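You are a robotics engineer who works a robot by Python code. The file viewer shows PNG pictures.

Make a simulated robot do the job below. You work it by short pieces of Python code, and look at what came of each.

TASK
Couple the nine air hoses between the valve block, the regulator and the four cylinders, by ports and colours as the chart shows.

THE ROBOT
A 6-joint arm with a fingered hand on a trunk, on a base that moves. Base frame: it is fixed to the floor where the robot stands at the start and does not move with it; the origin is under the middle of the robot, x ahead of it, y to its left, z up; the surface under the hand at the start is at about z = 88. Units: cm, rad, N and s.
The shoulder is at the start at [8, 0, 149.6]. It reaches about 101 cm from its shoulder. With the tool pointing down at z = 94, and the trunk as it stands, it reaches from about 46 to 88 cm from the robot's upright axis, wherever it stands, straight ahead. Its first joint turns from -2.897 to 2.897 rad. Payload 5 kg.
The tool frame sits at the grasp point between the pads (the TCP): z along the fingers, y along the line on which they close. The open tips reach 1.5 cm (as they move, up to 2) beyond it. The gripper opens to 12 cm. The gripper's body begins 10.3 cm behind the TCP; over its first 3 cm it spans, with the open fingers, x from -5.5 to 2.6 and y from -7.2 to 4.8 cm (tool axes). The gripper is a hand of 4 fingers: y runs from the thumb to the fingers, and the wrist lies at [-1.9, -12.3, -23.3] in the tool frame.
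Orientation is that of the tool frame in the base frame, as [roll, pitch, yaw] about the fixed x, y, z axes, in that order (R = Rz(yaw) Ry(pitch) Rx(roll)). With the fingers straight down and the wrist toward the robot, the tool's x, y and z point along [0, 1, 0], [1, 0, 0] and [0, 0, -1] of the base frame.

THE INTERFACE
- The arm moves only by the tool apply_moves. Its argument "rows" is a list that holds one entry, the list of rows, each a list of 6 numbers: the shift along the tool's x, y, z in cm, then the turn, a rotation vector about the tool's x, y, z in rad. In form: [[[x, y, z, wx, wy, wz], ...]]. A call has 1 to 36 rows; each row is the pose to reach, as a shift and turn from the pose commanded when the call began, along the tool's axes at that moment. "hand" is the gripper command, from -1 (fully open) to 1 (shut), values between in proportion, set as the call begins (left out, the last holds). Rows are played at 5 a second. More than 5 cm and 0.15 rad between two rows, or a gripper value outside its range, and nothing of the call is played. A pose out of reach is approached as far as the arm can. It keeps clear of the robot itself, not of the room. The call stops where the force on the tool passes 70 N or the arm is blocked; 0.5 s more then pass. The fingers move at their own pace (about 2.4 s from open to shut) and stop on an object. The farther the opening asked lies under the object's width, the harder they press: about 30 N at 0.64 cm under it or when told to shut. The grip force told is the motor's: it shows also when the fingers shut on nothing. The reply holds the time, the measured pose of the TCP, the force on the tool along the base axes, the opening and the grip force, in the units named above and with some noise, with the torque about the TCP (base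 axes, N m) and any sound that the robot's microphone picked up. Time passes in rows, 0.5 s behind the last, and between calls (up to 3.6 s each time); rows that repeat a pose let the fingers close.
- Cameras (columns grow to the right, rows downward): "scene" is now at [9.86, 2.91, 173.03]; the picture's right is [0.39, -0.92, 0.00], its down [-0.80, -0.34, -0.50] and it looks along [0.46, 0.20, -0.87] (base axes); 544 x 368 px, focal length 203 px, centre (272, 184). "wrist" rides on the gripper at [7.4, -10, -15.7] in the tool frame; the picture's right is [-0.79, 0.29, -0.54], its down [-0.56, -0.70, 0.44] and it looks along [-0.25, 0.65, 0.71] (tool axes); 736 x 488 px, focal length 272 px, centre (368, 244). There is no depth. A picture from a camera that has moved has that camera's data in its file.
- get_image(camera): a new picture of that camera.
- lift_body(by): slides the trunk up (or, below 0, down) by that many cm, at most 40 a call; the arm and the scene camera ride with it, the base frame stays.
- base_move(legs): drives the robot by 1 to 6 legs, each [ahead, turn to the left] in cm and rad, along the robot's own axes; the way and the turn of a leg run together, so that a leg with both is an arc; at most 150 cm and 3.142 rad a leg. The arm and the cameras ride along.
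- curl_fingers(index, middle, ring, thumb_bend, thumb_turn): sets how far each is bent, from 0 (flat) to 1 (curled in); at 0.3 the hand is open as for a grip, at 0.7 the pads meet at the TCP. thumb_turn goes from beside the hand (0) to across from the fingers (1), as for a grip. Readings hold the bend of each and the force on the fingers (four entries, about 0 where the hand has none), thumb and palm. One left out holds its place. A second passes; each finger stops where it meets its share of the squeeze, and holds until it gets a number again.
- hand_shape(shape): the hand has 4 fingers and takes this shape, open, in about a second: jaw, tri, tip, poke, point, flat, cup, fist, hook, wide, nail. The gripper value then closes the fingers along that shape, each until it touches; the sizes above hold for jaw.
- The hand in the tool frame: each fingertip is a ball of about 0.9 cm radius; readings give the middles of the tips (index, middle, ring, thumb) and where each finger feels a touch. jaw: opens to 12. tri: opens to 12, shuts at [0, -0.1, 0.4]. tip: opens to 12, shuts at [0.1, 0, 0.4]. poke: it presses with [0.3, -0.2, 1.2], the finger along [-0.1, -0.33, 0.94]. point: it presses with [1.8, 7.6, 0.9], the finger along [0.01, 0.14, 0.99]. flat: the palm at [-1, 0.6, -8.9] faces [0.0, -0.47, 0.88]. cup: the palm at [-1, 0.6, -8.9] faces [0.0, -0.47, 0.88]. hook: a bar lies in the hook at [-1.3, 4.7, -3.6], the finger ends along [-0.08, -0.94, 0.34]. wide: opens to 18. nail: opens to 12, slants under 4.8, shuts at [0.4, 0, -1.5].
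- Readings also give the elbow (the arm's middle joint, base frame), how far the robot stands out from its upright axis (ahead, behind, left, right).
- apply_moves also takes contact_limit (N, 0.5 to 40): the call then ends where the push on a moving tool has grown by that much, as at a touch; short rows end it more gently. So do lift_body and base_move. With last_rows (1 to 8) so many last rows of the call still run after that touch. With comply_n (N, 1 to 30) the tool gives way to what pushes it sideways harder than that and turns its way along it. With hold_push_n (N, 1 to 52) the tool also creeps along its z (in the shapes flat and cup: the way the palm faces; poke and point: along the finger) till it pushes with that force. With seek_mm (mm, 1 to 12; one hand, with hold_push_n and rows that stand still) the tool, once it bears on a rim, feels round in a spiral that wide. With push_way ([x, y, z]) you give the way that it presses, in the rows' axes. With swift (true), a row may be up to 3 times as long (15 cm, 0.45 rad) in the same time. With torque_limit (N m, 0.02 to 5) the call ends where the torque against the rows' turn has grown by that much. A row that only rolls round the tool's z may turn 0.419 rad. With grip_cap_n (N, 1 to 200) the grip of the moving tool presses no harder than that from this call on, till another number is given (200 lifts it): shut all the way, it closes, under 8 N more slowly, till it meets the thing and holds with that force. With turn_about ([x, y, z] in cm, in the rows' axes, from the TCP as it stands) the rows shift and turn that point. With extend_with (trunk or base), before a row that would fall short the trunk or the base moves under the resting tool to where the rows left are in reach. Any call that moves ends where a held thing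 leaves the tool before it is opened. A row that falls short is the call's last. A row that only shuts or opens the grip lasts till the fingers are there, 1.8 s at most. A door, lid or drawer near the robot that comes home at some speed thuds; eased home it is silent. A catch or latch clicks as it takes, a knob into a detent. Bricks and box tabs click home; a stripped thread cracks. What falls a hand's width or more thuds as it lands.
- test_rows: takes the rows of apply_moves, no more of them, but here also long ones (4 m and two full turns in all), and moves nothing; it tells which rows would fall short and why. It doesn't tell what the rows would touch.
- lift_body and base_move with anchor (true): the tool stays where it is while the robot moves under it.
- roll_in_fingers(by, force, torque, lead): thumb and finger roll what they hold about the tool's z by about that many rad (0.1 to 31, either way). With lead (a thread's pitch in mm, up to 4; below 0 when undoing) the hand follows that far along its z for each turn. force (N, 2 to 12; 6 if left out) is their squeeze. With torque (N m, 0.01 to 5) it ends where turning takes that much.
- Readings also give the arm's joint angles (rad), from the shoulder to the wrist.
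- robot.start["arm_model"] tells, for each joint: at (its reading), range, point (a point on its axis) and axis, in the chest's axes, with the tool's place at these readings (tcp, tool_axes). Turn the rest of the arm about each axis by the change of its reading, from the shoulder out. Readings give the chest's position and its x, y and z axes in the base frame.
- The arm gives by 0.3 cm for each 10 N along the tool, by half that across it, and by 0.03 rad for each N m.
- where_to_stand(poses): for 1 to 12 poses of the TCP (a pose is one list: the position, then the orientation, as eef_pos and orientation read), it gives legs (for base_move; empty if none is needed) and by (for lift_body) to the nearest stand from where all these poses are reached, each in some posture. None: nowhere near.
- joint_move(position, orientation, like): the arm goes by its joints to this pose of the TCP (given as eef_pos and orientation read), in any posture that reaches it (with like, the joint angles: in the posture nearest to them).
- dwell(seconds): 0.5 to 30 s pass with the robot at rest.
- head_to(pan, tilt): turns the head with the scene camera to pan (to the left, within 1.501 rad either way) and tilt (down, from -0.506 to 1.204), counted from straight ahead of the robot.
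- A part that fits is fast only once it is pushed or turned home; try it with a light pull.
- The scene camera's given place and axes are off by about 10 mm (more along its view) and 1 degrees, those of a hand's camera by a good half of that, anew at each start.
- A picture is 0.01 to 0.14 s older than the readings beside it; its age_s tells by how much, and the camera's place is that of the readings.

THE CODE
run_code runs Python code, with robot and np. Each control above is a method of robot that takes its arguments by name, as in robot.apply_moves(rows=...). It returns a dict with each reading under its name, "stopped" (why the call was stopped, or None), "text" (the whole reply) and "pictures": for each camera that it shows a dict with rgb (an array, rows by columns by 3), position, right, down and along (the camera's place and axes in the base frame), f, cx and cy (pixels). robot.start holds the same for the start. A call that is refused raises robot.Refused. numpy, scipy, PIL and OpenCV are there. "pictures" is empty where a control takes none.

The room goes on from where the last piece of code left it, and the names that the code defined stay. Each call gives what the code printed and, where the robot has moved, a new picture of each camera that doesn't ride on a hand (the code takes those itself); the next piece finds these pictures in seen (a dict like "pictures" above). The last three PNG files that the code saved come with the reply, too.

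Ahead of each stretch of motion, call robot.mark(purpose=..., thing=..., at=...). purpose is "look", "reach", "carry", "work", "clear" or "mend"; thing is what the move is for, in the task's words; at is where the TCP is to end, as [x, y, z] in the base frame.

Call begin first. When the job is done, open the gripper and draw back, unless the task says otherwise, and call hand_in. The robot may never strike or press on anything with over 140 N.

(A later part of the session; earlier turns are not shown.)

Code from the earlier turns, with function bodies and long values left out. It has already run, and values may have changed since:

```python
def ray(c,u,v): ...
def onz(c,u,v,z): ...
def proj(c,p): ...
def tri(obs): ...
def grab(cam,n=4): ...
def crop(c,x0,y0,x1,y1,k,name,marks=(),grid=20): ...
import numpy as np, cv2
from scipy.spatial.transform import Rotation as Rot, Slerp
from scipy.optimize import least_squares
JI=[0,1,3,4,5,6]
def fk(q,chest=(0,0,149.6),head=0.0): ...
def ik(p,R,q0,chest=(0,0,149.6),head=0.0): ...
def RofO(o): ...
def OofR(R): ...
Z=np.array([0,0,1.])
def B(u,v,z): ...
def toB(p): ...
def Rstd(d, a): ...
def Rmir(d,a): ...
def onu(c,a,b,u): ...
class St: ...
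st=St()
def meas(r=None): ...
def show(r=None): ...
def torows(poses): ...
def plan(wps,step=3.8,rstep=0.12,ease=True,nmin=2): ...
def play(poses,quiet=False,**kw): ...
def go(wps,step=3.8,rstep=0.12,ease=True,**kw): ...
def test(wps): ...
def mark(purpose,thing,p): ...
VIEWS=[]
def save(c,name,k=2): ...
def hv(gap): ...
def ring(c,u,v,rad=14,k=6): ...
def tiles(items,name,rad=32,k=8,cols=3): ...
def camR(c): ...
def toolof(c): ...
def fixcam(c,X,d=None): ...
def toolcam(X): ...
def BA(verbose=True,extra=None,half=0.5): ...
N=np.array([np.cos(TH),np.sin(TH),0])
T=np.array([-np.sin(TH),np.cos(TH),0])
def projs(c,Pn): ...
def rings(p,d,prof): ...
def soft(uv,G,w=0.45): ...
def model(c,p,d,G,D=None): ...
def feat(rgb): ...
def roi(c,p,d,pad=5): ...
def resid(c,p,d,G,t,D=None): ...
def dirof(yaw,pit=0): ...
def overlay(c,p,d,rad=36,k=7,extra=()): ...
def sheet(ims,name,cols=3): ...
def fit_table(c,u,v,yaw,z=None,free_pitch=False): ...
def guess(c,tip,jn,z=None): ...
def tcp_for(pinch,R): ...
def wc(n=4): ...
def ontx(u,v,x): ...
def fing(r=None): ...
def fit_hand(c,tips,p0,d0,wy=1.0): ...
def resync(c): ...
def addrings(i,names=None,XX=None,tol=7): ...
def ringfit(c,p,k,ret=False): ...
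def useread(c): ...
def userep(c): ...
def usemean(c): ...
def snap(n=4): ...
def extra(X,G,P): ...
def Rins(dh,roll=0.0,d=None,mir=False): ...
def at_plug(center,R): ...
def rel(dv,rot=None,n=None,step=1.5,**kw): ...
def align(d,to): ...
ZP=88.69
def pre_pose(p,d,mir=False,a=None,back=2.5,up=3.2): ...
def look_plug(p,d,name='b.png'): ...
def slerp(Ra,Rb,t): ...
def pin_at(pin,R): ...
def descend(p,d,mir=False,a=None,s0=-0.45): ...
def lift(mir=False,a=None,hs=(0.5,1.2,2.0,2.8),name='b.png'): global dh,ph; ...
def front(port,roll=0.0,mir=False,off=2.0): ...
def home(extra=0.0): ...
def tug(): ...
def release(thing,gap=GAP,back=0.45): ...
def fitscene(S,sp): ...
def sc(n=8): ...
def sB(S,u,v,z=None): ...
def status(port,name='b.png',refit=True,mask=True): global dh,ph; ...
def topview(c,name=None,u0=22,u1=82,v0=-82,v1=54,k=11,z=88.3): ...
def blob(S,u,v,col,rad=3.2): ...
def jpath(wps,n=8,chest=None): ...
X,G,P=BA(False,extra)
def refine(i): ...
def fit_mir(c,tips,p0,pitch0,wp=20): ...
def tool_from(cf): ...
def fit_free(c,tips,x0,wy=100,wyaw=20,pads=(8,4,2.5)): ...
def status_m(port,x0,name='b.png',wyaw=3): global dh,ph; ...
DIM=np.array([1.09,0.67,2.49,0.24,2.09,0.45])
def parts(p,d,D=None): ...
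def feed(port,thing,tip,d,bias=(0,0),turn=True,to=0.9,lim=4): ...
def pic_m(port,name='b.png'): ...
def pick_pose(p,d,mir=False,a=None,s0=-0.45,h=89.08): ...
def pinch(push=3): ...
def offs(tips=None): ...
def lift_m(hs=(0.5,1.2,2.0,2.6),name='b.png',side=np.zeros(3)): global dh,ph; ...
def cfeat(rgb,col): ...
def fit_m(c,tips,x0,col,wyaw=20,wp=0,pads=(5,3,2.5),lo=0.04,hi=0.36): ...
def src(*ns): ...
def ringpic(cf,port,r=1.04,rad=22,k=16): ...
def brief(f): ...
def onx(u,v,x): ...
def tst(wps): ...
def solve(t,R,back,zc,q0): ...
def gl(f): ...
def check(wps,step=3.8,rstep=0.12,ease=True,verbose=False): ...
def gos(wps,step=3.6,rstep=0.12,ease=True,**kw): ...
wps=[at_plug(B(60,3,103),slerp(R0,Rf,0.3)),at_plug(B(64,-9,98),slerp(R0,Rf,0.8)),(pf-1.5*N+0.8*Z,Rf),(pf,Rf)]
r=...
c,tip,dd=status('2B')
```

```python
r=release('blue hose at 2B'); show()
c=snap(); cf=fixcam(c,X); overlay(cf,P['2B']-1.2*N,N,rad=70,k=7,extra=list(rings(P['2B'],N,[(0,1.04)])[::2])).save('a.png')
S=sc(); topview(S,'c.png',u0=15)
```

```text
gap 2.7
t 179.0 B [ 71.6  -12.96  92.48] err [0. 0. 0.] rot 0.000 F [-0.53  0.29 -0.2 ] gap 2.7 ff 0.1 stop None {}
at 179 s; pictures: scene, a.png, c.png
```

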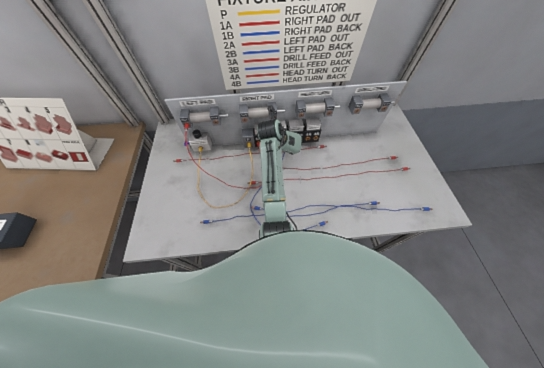

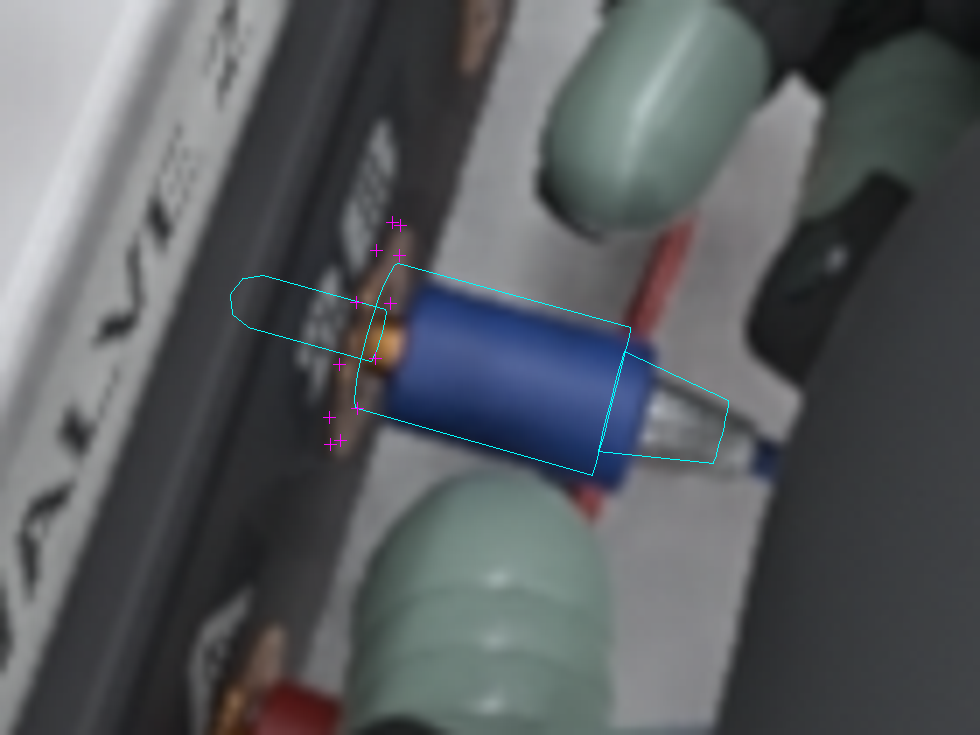

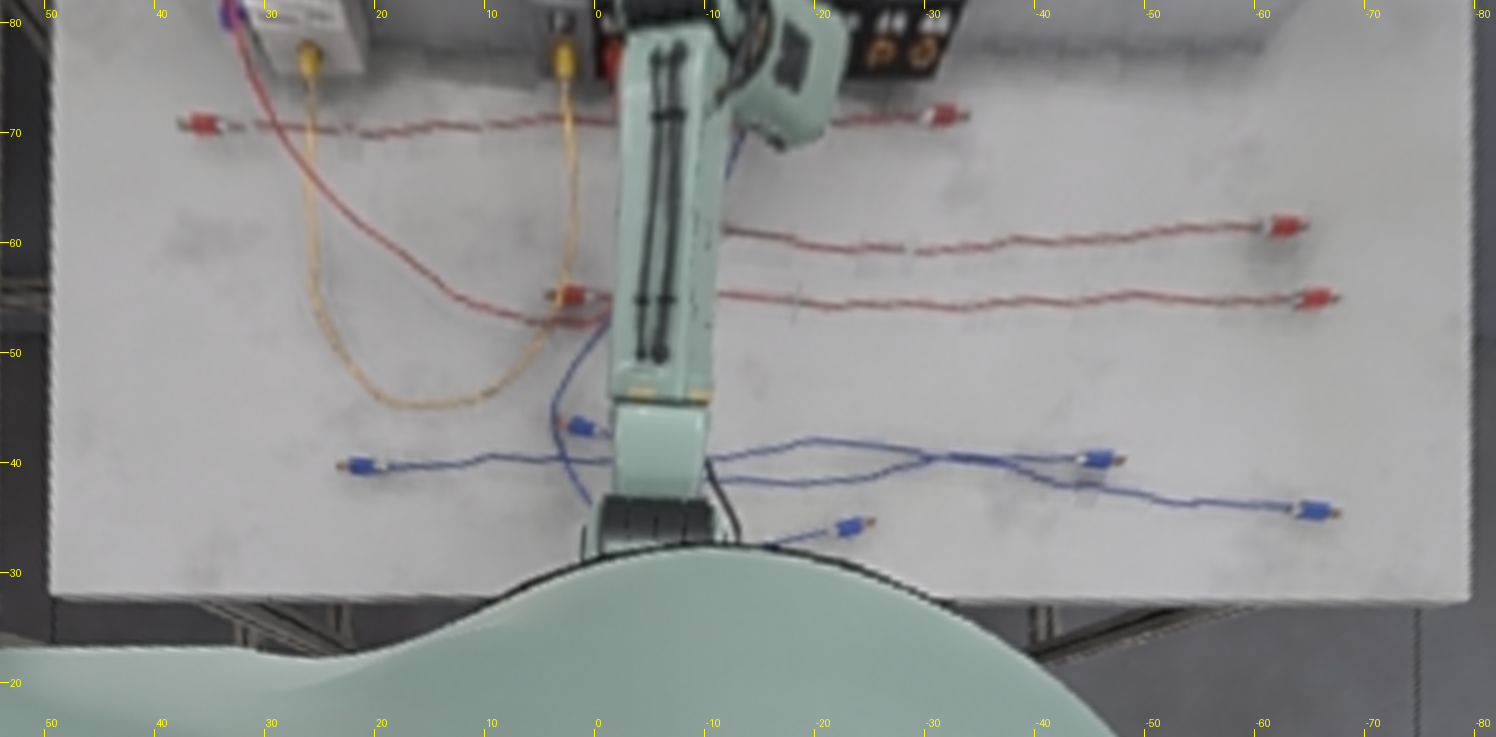

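```python
def seat(view,port,col,ring=True):
    """depth of a plug in a port from one wrist picture"""
    cf=view if 'fixed' in view else fixcam(view,X)
    F=np.clip((cfeat(cf['rgb'],col)-0.04)/0.32,0,1)
    def pd(x):
        d=N+x[1]*T+x[2]*Z; d/=np.linalg.norm(d); return P[port]+x[3]*T+(x[0]-DIM[2])*d,d
    x=np.array([1.2,0,0,0.])
    for pad in (6,3):
        p,d=pd(x); uv=projs(cf,parts(p,d)[0]); x0,y0=np.maximum(np.floor(uv.min(0)-pad).astype(int),0); x1,y1=np.minimum(np.ceil(uv.max(0)+pad).astype(int),[735,487])
        xs,ys=np.meshgrid(np.arange(x0,x1),np.arange(y0,y1)); G=np.c_[xs.ravel(),ys.ravel()]; m=soft(uv,G.astype(float),1.0)>1/(1+np.exp(pad)); G=G[m]; t=F[G[:,1],G[:,0]]; G=G.astype(float)
        s=least_squares(lambda y:np.r_[model(cf,*pd(y),G)[0]-t,y[1]*5,y[2]*20,y[3]*5],x,x_scale=0.05,loss='soft_l1',f_scale=0.3); x=s.x
    return x,overlay(cf,*pd(x),rad=36,k=7,extra=list(rings(P[port],N,[(0,1.07)])[::2]))
ims=[]
nV=len(VIEWS)
for vi,port,col in [(nV-1,'2B','b'),(nV-4,'2A','r'),(nV-5,'2A','r'),(nV-5,'1A','r'),(nV-5,'LPo','r'),(nV-5,'P','y')]:
    x_,im=seat(VIEWS[vi],port,col); print(vi,port,x_); ims.append(im)
sheet(ims,'a.png')
```

```text
69 2B [1.04 0.02 0.13 0.06]
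66 2A [ 1.34 -0.01  0.01  0.02]
65 2A [1.51 0.1  0.02 0.02]
65 1A [ 1.49  0.08  0.05 -0.01]
65 LPo [ 1.91 -0.16  0.35 -0.01]
65 P [1.6  0.13 0.09 0.02]
at 179 s; pictures: a.png
```

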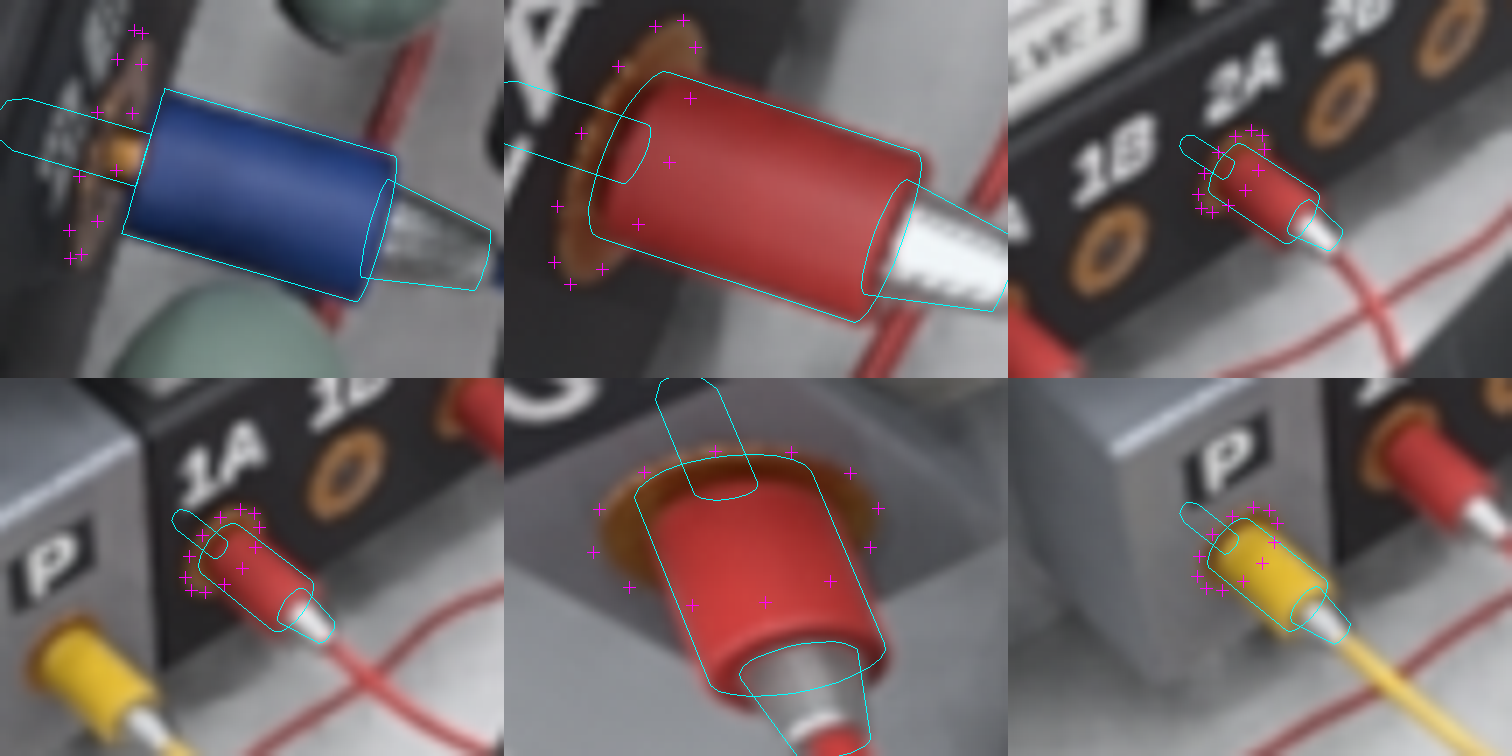

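```python
c=snap(10); crop(c,290,235,420,375,8,'a.png',grid=10)
print([s for s in st.log[-1].split('\n') if s.startswith(('finger','touch','heard'))],[s for s in st.log[-2].split('\n') if s.startswith(('finger f','touch','heard'))])
# the pictures after earlier releases
cands=[(i,toB(toolof(v)[0]).round(1).tolist()) for i,v in enumerate(VIEWS) if toB(toolof(v)[0])[0]>69 and toB(toolof(v)[0])[2]<96]; print(cands)
```

```text
['finger_gap: 2.7', 'finger_force: 0.1', 'finger forces: [0.1, 0.0, 0.0, 0.0, 0.1, 0.0]', 'fingertips: [[0.38, 2.4, -1.47], [-1.06, -0.48, -5.88], [-3.34, -0.8, -6.77], [0.31, -2.49, -1.64]]'] ['finger forces: [27.8, 0.1, 0.0, 0.0, 27.2, 0.0]', 'touch: [[0.38, 0.36, -0.82], -, -, [0.27, -0.95, -0.93]]']
[(17, [69.8, -9.6, 92.3]), (18, [71.1, -9.6, 92.4]), (19, [71.9, -9.5, 92.4]), (20, [72.3, -9.4, 92.6]), (21, [72.0, -9.5, 92.4]), (26, [71.9, -1.9, 92.5]), (30, [72.0, 24.3, 92.3]), (36, [69.2, 2.6, 93.2]), (37, [72.2, 2.9, 93.1]), (38, [72.5, 3.0, 93.4]), (40, [71.1, 1.6, 88.8]), (41, [71.2, 1.7, 88.5]), (42, [71.0, 1.8, 88.7]), (43, [69.4, 2.6, 93.4]), (44, [72.0, 3.1, 93.5]), (45, [72.0, 2.8, 93.5]), (46, [72.2, 2.9, 93.5]), (47, [72.3, 2.9, 93.4]), (48, [71.8, 2.2, 92.3]), (49, [72.5, 2.3, 92.4]), (50, [72.7, 1.9, 92.1]), (51, [72.7, 2.4, 92.5]), (52, [72.6, 2.6, 93.1]), (67, [70.9, -13.0, 92.4]), (68, [71.5, -12.9, 92.3]), (69, [71.5, -12.9, 92.4]), (70, [71.5, -12.9, 92.4])]
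at 179 s; pictures: a.png
```

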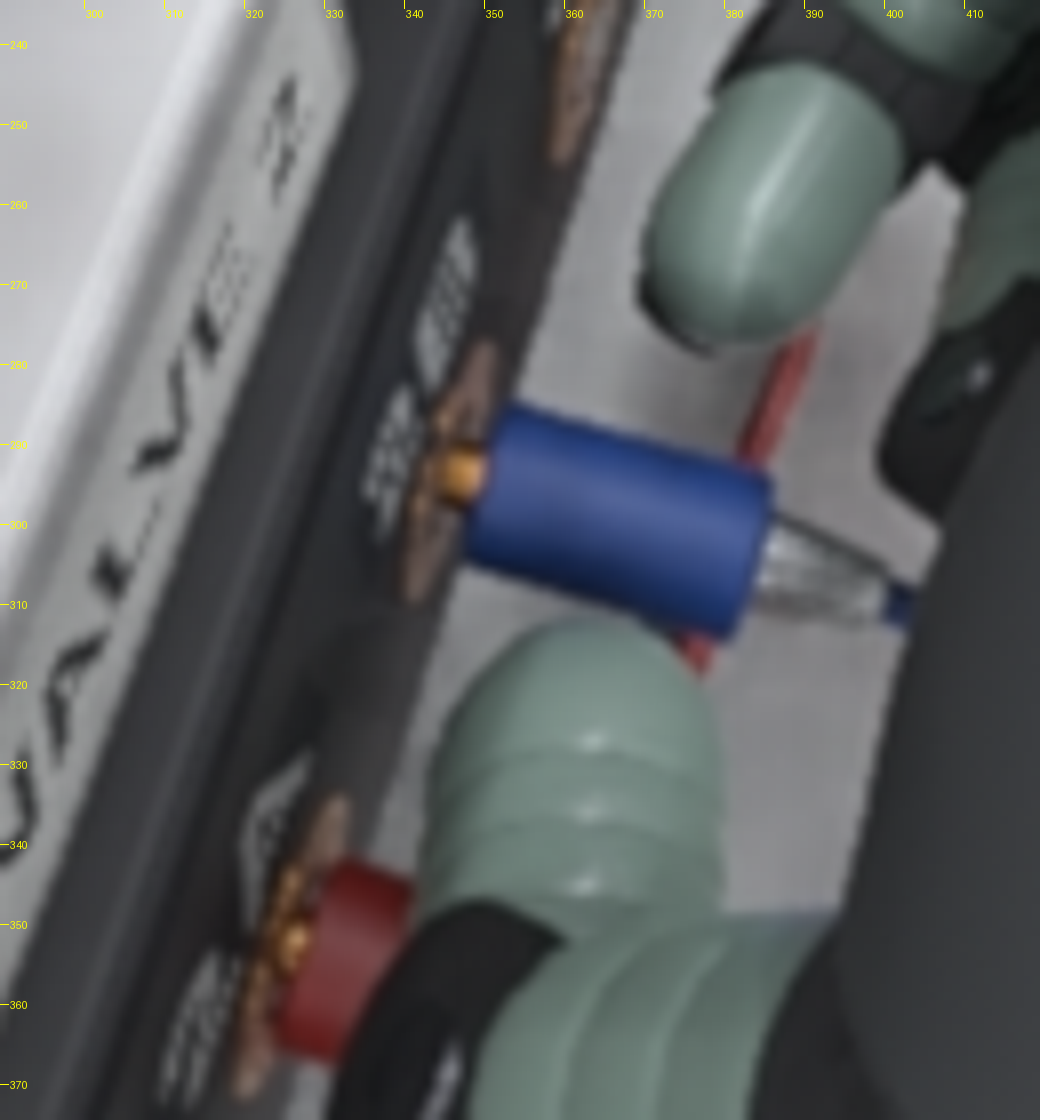

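```python
mark('work','blue hose at 2B',st.p+0.4*N)
p0=st.p.copy()
r=play([(p0,st.R)]*4+[(p0+s*N,st.R) for s in (0.2,0.45,0.7,0.9)],hand=1,grip_cap_n=25); fing()
c=snap(6); crop(c,290,235,420,375,8,'a.png',grid=10)
```

```text
t 182.1 B [ 72.21 -13.09  92.55] err [-0.29 -0.14  0.07] rot 0.006 F [-7.74 -1.24  1.2 ] gap 0.58 ff 25.3 stop None {}
['bend: [0.75, 1.0, 1.0, 0.48, 1.0]', 'finger forces: [22.1, 0.0, 0.0, 0.1, 21.5, 0.0]', 'fingertips: [[0.56, 0.99, -1.35], [-1.09, -0.25, -6.89], [-3.25, -0.58, -7.72], [0.1, -1.58, -1.69]]', 'touch: [[0.27, 0.47, -0.71], -, -, [0.04, -0.98, -0.96]]']
at 182 s; pictures: scene, a.png
```

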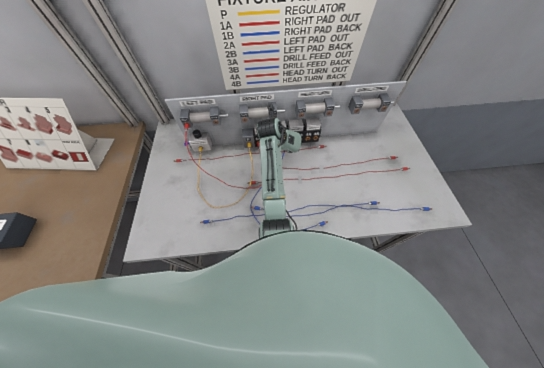

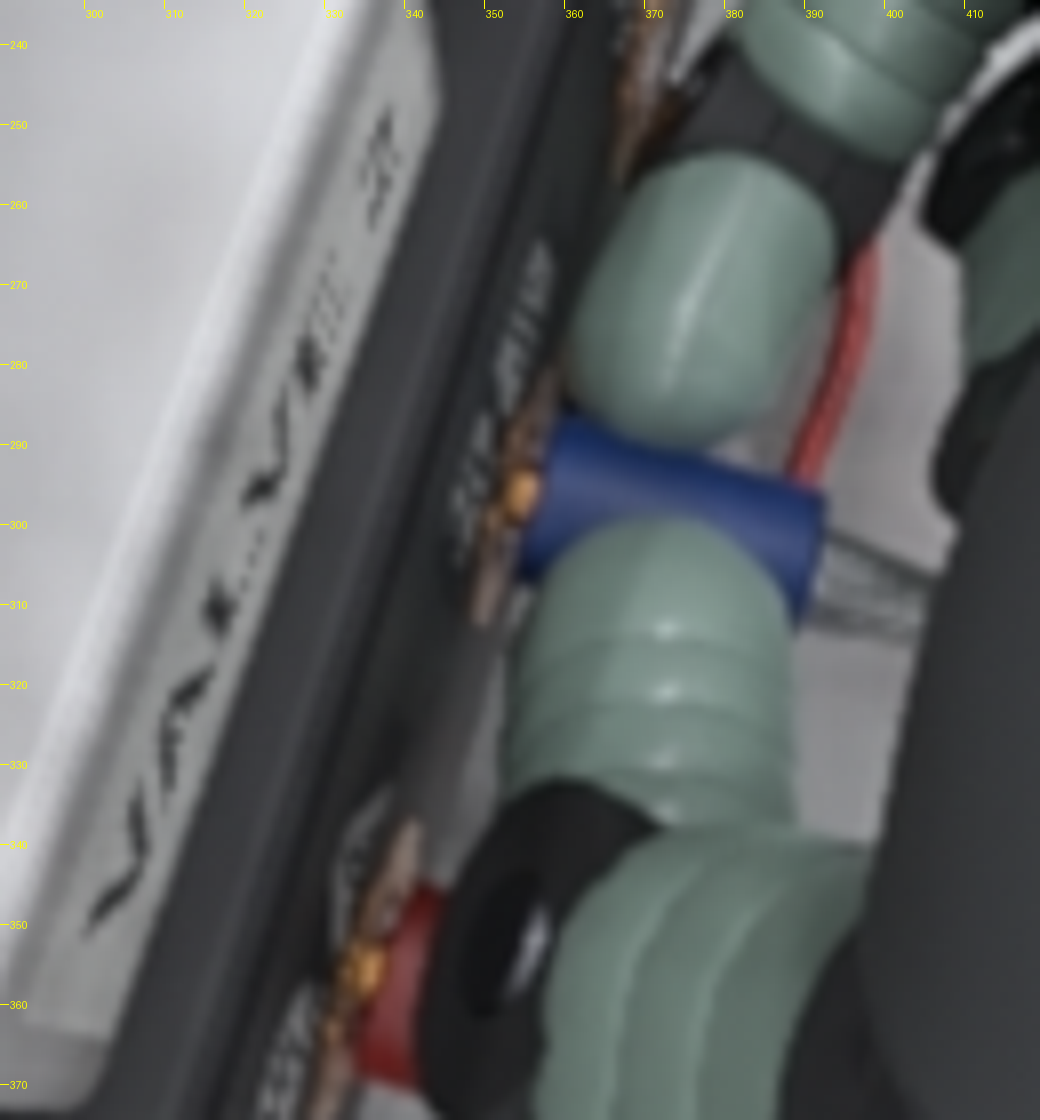

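```python
r=release('blue hose at 2B',back=-0.45)
S=sc(); b_=blob(S,34.2,-23.1,'b'); print(b_)
p=B(b_[0],b_[1],ZP); d=dirof(-1.33); EX=np.array([1.,0,0])
pp,Rp=pre_pose(p,d,True); R0=st.R
mark('reach','free end of the 2B hose',pick_pose(p,d,True)[0])
wps=[(st.p-1.2*N+2.5*Z,R0),(st.p-6*N+7*Z-2*T,slerp(R0,Rp,0.12)),(B(56,-24,103),slerp(R0,Rp,0.6)),(pp+14*EX+9*Z,Rp)]
r=gos(wps)
r=robot.base_move(legs=[[-14,0]]); st.r=r; st.p,st.R=meas(); print(r['stopped'],r['robot x, y, heading'],toB(st.p))
S=sc(); save(S,'a.png',3); c=snap(); save(c,'b.png',2)
```

```text
gap 2.61
[ 33.94 -23.09  88.69]
rows 22 qmin [-0.46 -0.12  1.63 -0.45 -1.73 -0.99] qmax [ 0.08  0.4   2.42  0.14 -1.34  1.71] err 0.0 elbow zmin 99 umax 27
t 188.1 B [ 46.02 -28.25 100.12] err [-0.03 -0.15 -0.22] rot 0.003 F [ 0.2   0.57 -0.6 ] gap 2.6 ff 0.1 stop None {}
None [-14.46, -0.32, -0.005] [ 33.58 -21.49 100.06]
at 190 s; pictures: scene, a.png, b.png
```

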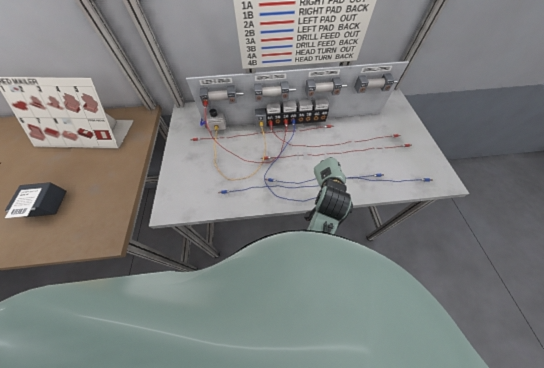

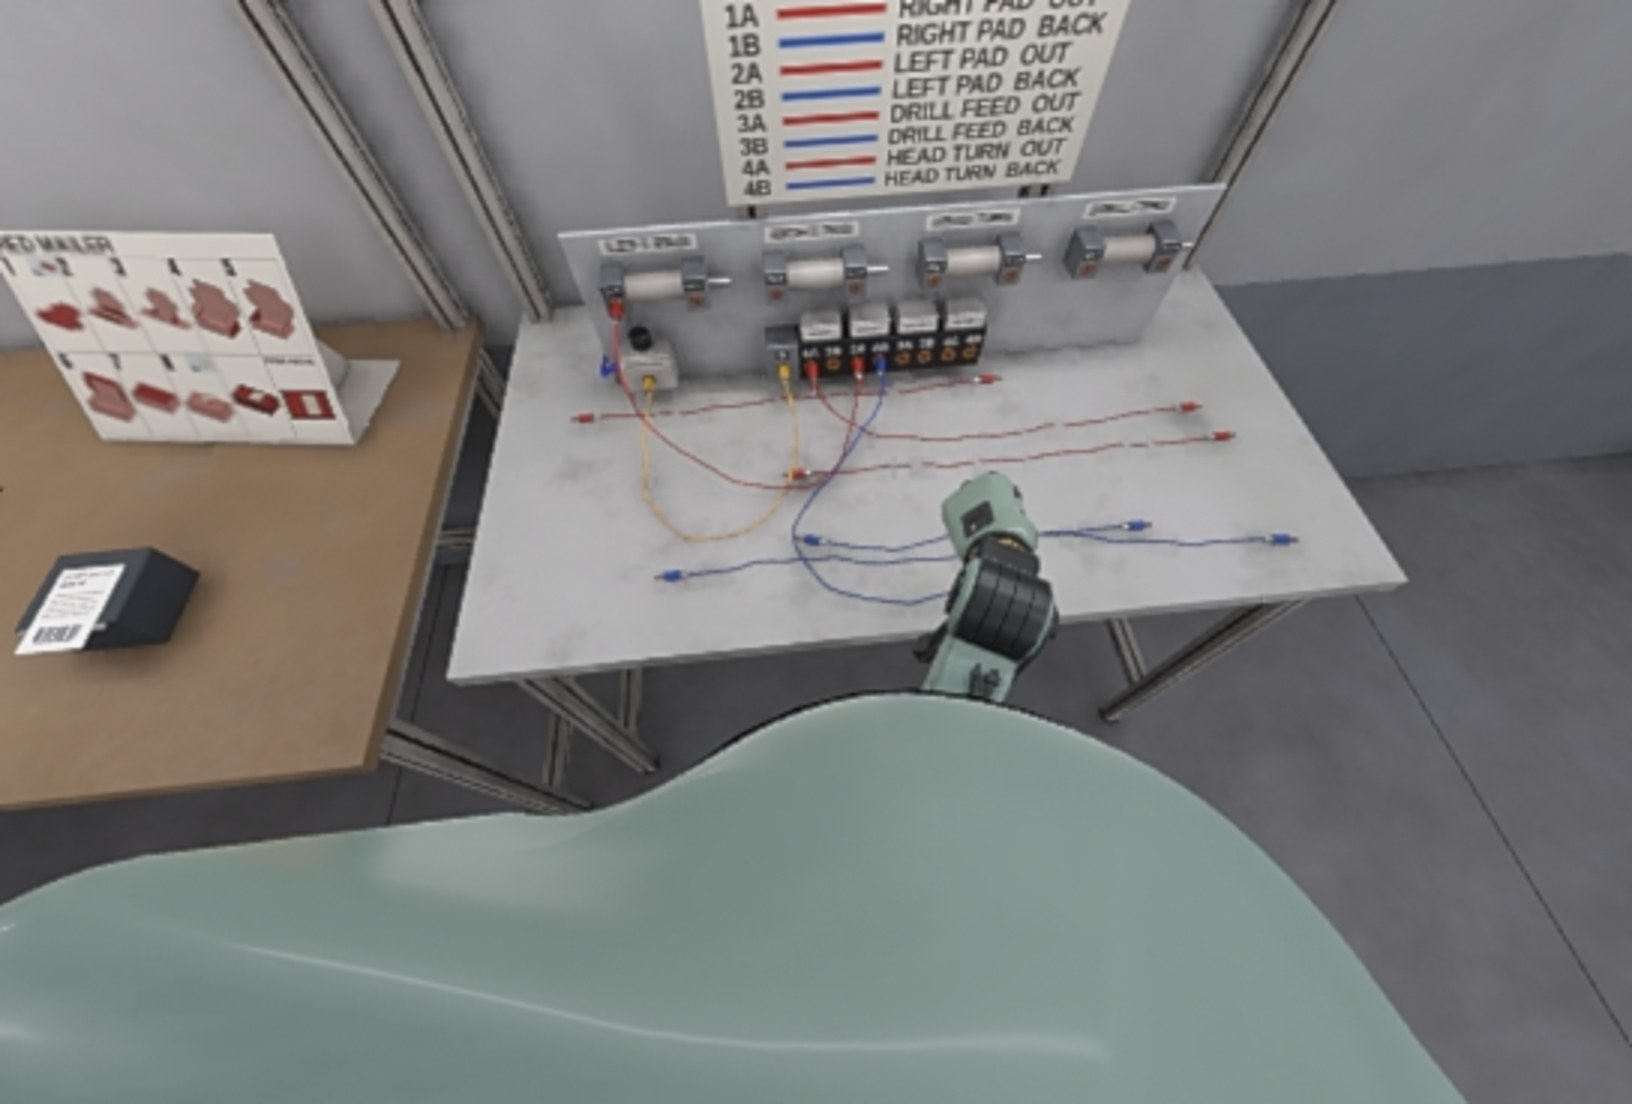

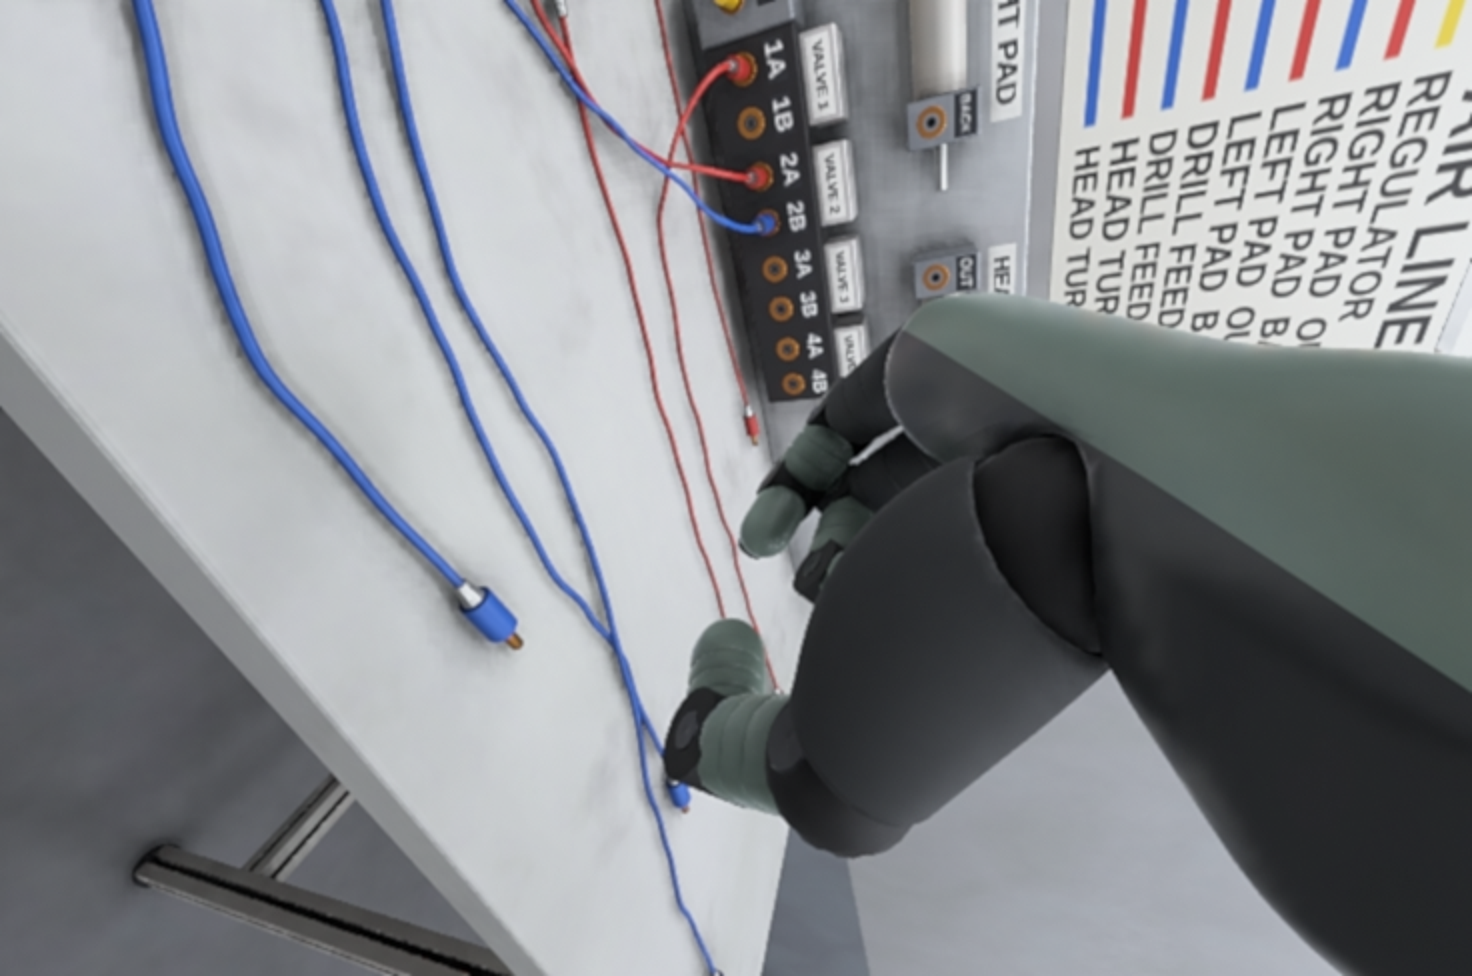

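```python
mark('look','the missing fourth blue hose',st.p)
r=robot.head_to(pan=1.5,tilt=0.65); SL=sc(); save(SL,'a.png',3)
r=robot.head_to(pan=-1.2,tilt=0.65); SR=sc(); save(SR,'b.png',3); st.r=r
```

```text
at 195 s; pictures: scene, a.png, b.png
```

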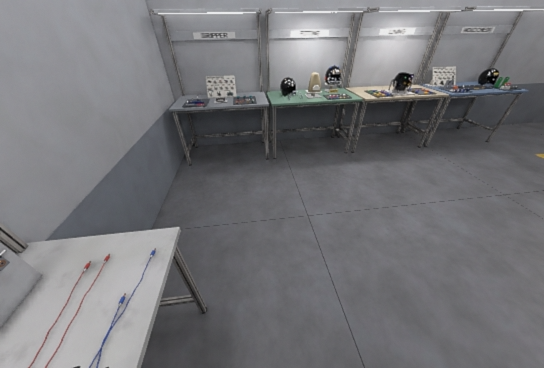

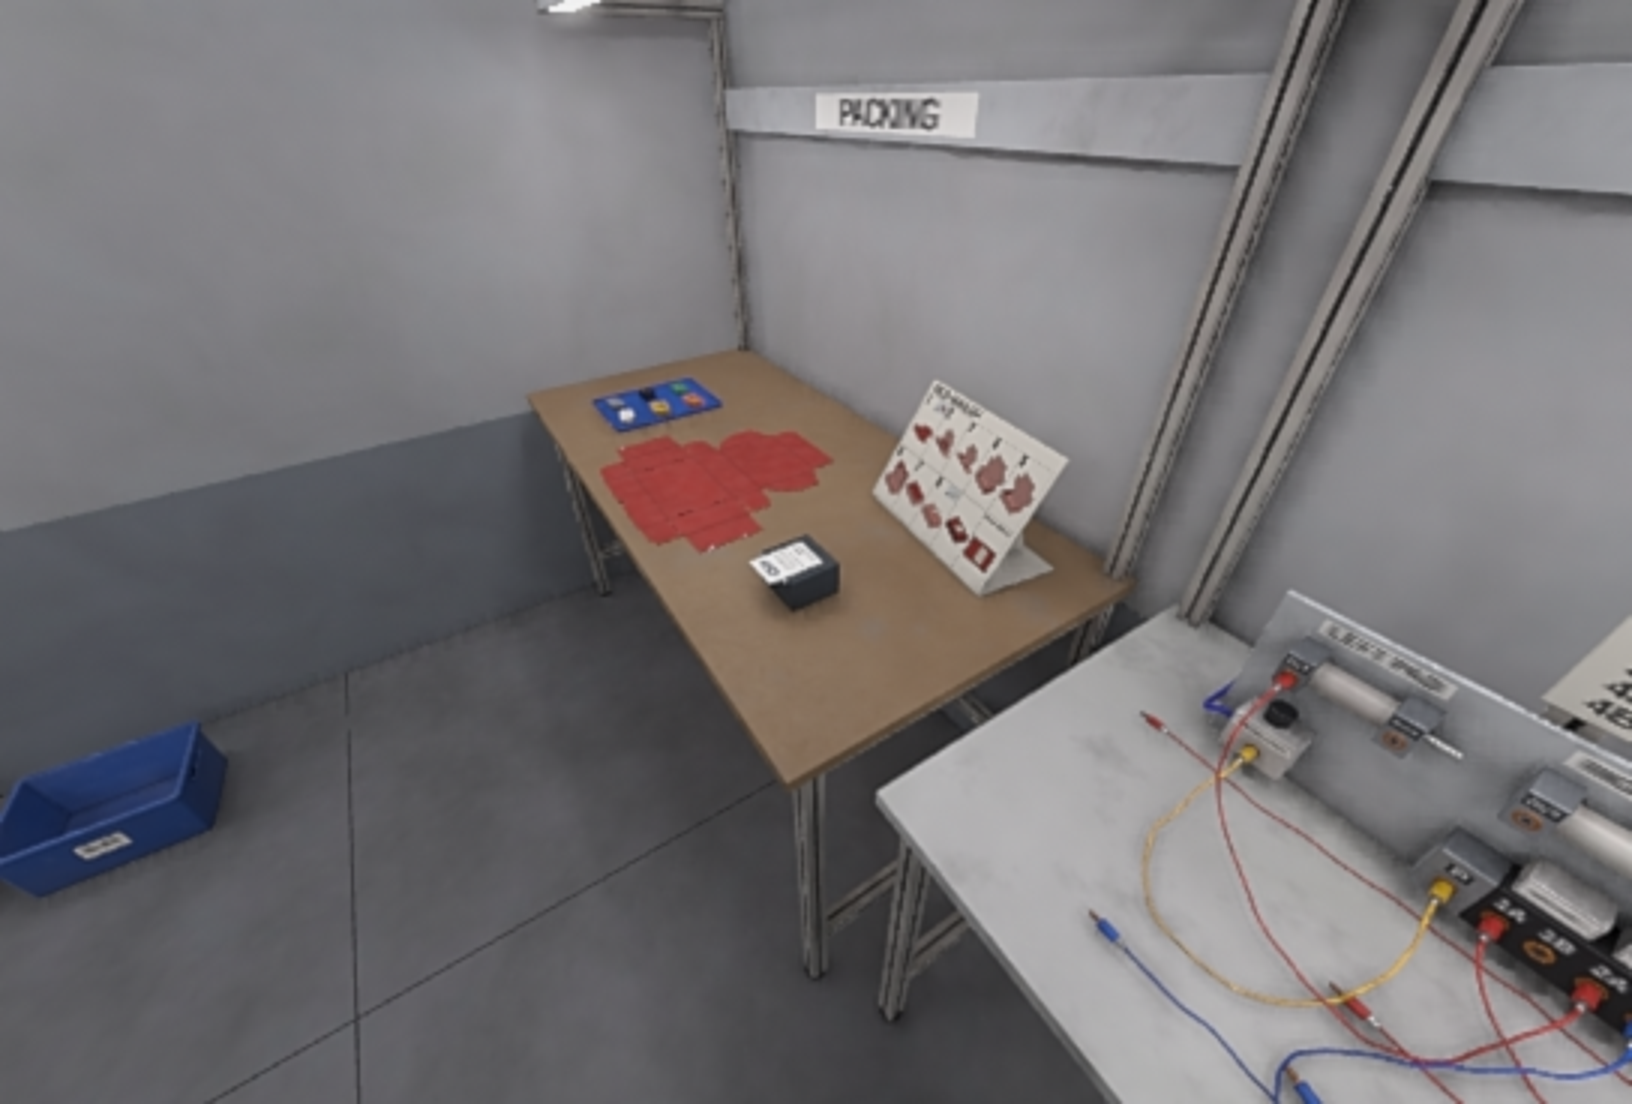

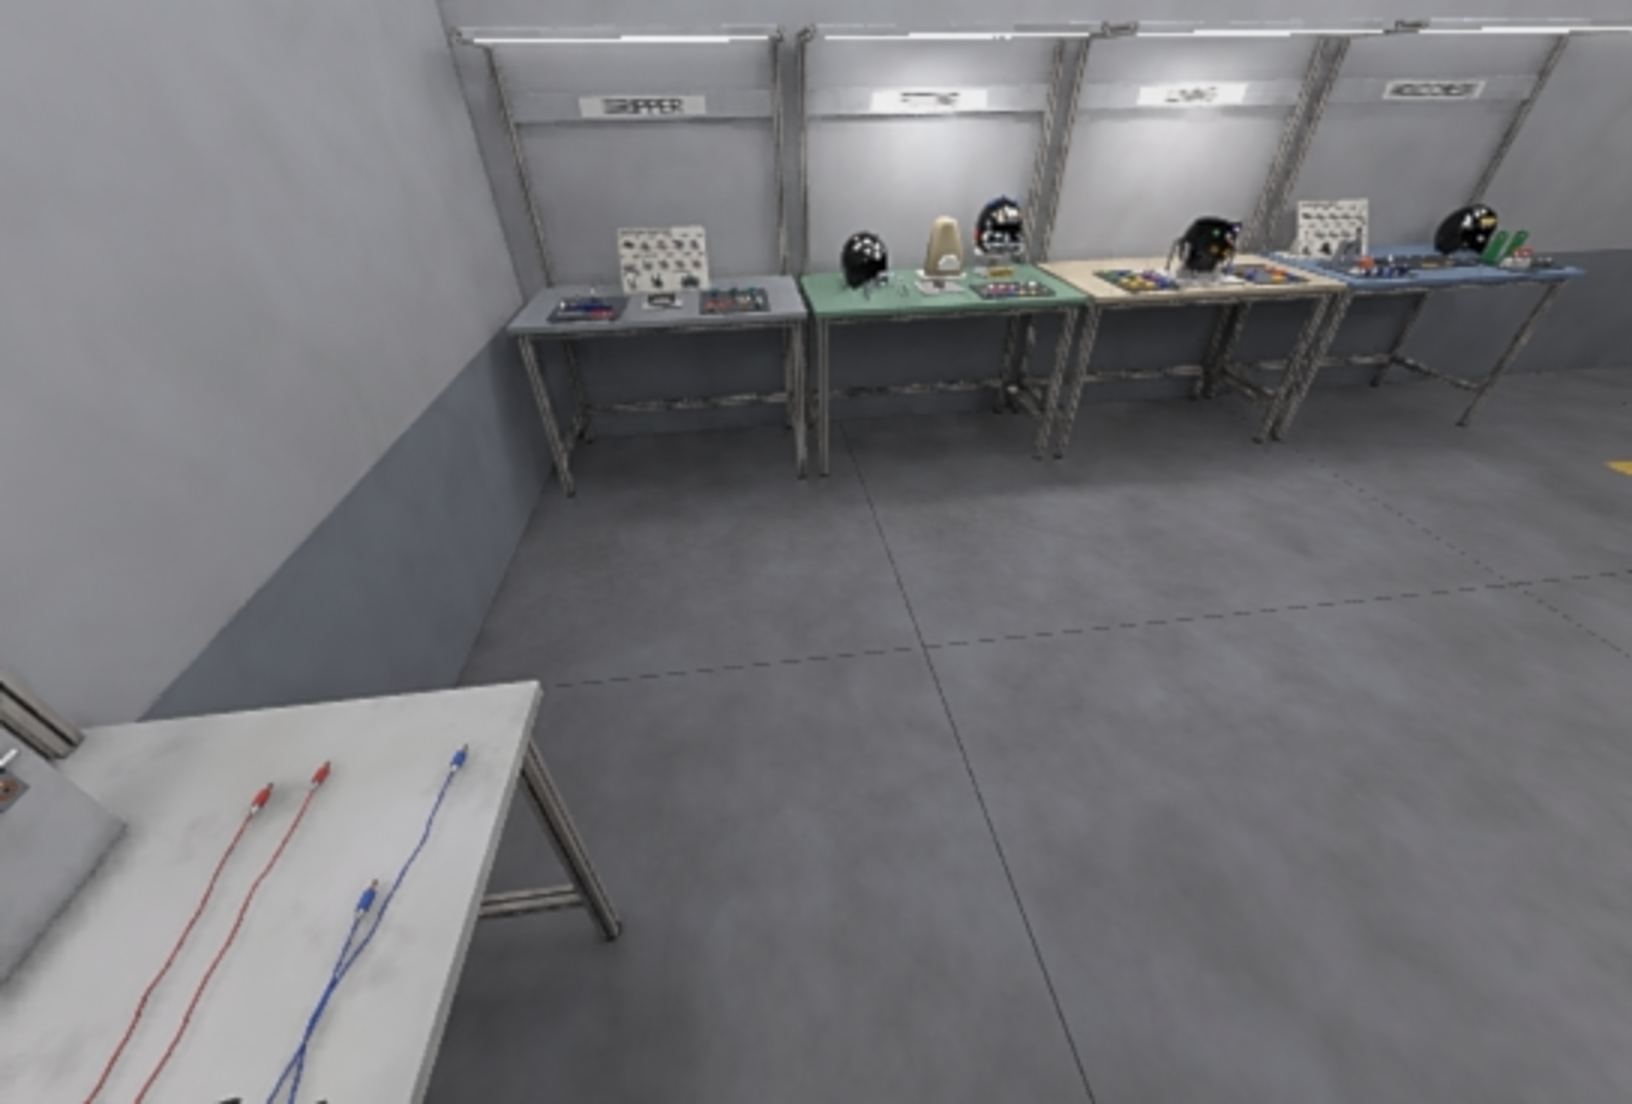

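```python
cw=VIEWS[-1]; tcam=toolcam(X)
handpoly=np.array([[452,162],[475,147],[736,176],[736,488],[645,488],[553,332],[425,428],[333,385],[345,312],[368,262]],np.int32)
HM=np.zeros((488,736),np.uint8); cv2.fillPoly(HM,[handpoly],1)
def camof(p_,R_):
    k_=dict(tcam); k_['position']=p_+R_@tcam['position']
    for n_ in ('right','down','along'): k_[n_]=R_@np.array(tcam[n_])
    return k_
def visible(k_,pts):
    z_=(pts-k_['position'])@k_['along']; uv=projs(k_,pts); ok=(z_>1)&(uv[:,0]>2)&(uv[:,0]<733)&(uv[:,1]>2)&(uv[:,1]<485)
    uvi=np.clip(np.nan_to_num(uv).astype(int),0,[735,487]); ok&=HM[uvi[:,1],uvi[:,0]]==0
    s_=(k_['position'][2]-86)/(k_['position'][2]-pts[:,2]); hit=k_['position']+(pts-k_['position'])*s_[:,None]; ok&=(hit@N<28)
    return ok
FL=np.array([B(u_,v_,z_) for u_ in range(0,55,5) for v_ in range(-35,30,5) for z_ in (0,) ]+[B(u_,v_,30) for u_ in range(-5,25,5) for v_ in range(-20,35,5)])
q0=np.array(st.r['joint angles']); ch=st.r['chest position']; hd=st.r['robot x, y, heading'][2]; out=[]
rng=np.random.default_rng(0)
for it in range(1500):
    w=rng.normal(size=3)*0.65; R_=Rot.from_rotvec(w).as_matrix()@st.R; p_=st.p+rng.normal(size=3)*np.array([4,4,0])+rng.uniform(-3,6)*Z
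    k_=camof(p_,R_); cov=visible(k_,FL).mean()
    if cov>0.6 and k_['position'][2]>97: out.append((cov-0.15*np.linalg.norm(w),cov,w,p_,R_))
out.sort(key=lambda o:-o[0]); n_=0; good=[]
for o in out[:60]:
    q_,e_=ik(o[3],o[4],q0,ch,hd)
    if e_<0.1 and q_[1]>-0.35: good.append(o); print(round(o[1],2),toB(o[2]),toB(o[3]),'cam',toB(camof(o[3],o[4])['position']),q_[JI]); n_+=1
    if n_>7: break
```

```text
0.83 [0.13 0.52 0.21] [ 30.68 -19.11  98.01] cam [ 21.42 -10.84 111.52] [ 0.03  0.14  2.29  0.11 -2.01 -1.14]
0.81 [0.7  0.28 0.08] [ 31.02 -18.16  97.82] cam [ 21.08 -15.14 112.95] [ 0.31  0.18  2.16  0.65 -1.99 -0.71]
0.72 [0.31 0.31 0.34] [ 29.25 -11.71  99.56] cam [ 16.96  -7.24 112.43] [ 0.11  0.02  2.45  0.48 -1.97 -0.99]
at 195 s; pictures: none, as the robot has not moved
```

```python
out=[]
for it in range(2500):
    w=toB(np.zeros(3))+ (0.25+rng.normal()*0.25)*N+(0.55+rng.normal()*0.2)*T+(0.15+rng.normal()*0.25)*Z; R_=Rot.from_rotvec(w).as_matrix()@st.R; p_=B(rng.uniform(27,33),rng.uniform(-24,-15),rng.uniform(93,97))
    cov=visible(camof(p_,R_),FL).mean()
    if cov>0.8: out.append((cov-0.1*np.linalg.norm(w),cov,w,p_,R_))
out.sort(key=lambda o:-o[0]); good=[]
for o in out[:150]:
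    q_,e_=ik(o[3],o[4],q0,ch,hd)
    if e_<0.1 and q_[1]>-0.3 and q_[5]>-1.93: good.append(o); print(round(o[1],2),toB(o[2]),toB(o[3]),'cam',toB(camof(o[3],o[4])['position']),q_[JI])
    if len(good)>2: break
o=good[0]; mark('look','floor under the bench edge, for the fourth blue hose',o[3])
r=gos([(o[3],o[4])]); c=snap(8); save(c,'b.png',2)
```

```text
Traceback (most recent call last):
  File "code107", line 11, in <module>
    o=good[0]; mark('look','floor under the bench edge, for the fourth blue hose',o[3])
      ~~~~^^^
IndexError: list index out of range
at 195 s; pictures: none, as the robot has not moved
```

```python
print(len(out))
res=[]
for o in out[::max(1,len(out)//250)]:
    q_,e_=ik(o[3],o[4],q0,ch,hd)
    if e_<0.1: res.append((o,q_))
print(len(res))
res.sort(key=lambda a_:-a_[1][5])
for o,q_ in res[:8]: print(round(o[1],2),toB(o[2]),toB(o[3]),'cam',toB(camof(o[3],o[4])['position']),q_[JI])
```

```text
990
104
0.84 [-0.19  0.57  0.66] [ 29.07 -17.07  93.86] cam [ 16.38 -12.21 106.2 ] [ 0.02 -0.05  2.34  0.17 -1.85 -1.67]
0.86 [0.   0.59 0.29] [ 31.26 -15.13  93.55] cam [ 21.7   -6.68 106.74] [-0.14  0.03  2.26 -0.02 -1.87 -1.19]
0.89 [0.07 0.52 0.33] [ 27.09 -15.34  93.91] cam [ 16.62  -8.06 107.11] [ 0.01 -0.06  2.37  0.14 -1.88 -1.24]
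0.85 [ 0.44  0.37 -0.15] [ 28.38 -15.44  94.28] cam [ 21.49  -6.88 108.97] [ 0.06  0.    2.32  0.16 -1.89 -0.67]
0.83 [0.23 0.42 0.36] [ 28.69 -17.87  93.31] cam [ 17.39 -12.81 106.85] [ 0.19  0.02  2.26  0.39 -1.89 -1.25]
0.83 [0.5  0.3  0.08] [ 27.64 -15.2   94.96] cam [ 17.72  -9.52 109.31] [ 0.22 -0.02  2.33  0.45 -1.89 -0.84]
0.83 [ 0.09  0.61 -0.12] [ 27.   -19.76  93.18] cam [ 22.07  -7.74 106.14] [-0.08  0.03  2.24 -0.21 -1.89 -0.95]
0.83 [0.09 0.55 0.09] [ 27.12 -19.78  94.33] cam [ 19.19  -9.81 107.54] [ 0.02  0.02  2.3  -0.01 -1.89 -1.12]
at 195 s; pictures: none, as the robot has not moved
```

```python
o=res[2][0]; mark('look','floor under the bench edge, for the fourth blue hose',o[3])
r=gos([(o[3],o[4])]); c=snap(8); save(c,'b.png',2)
```

```text
rows 8 qmin [ 0.01 -0.12  2.37  0.14 -1.88 -1.24] qmax [ 0.08 -0.06  2.42  0.16 -1.37 -1.  ] err 0.0 elbow zmin 99 umax -4
t 196.5 B [ 27.14 -15.4   93.77] err [ 0.05 -0.06 -0.14] rot 0.009 F [ 0.55  0.38 -0.5 ] gap 2.6 ff 0.1 stop None {}
at 197 s; pictures: scene, b.png
```

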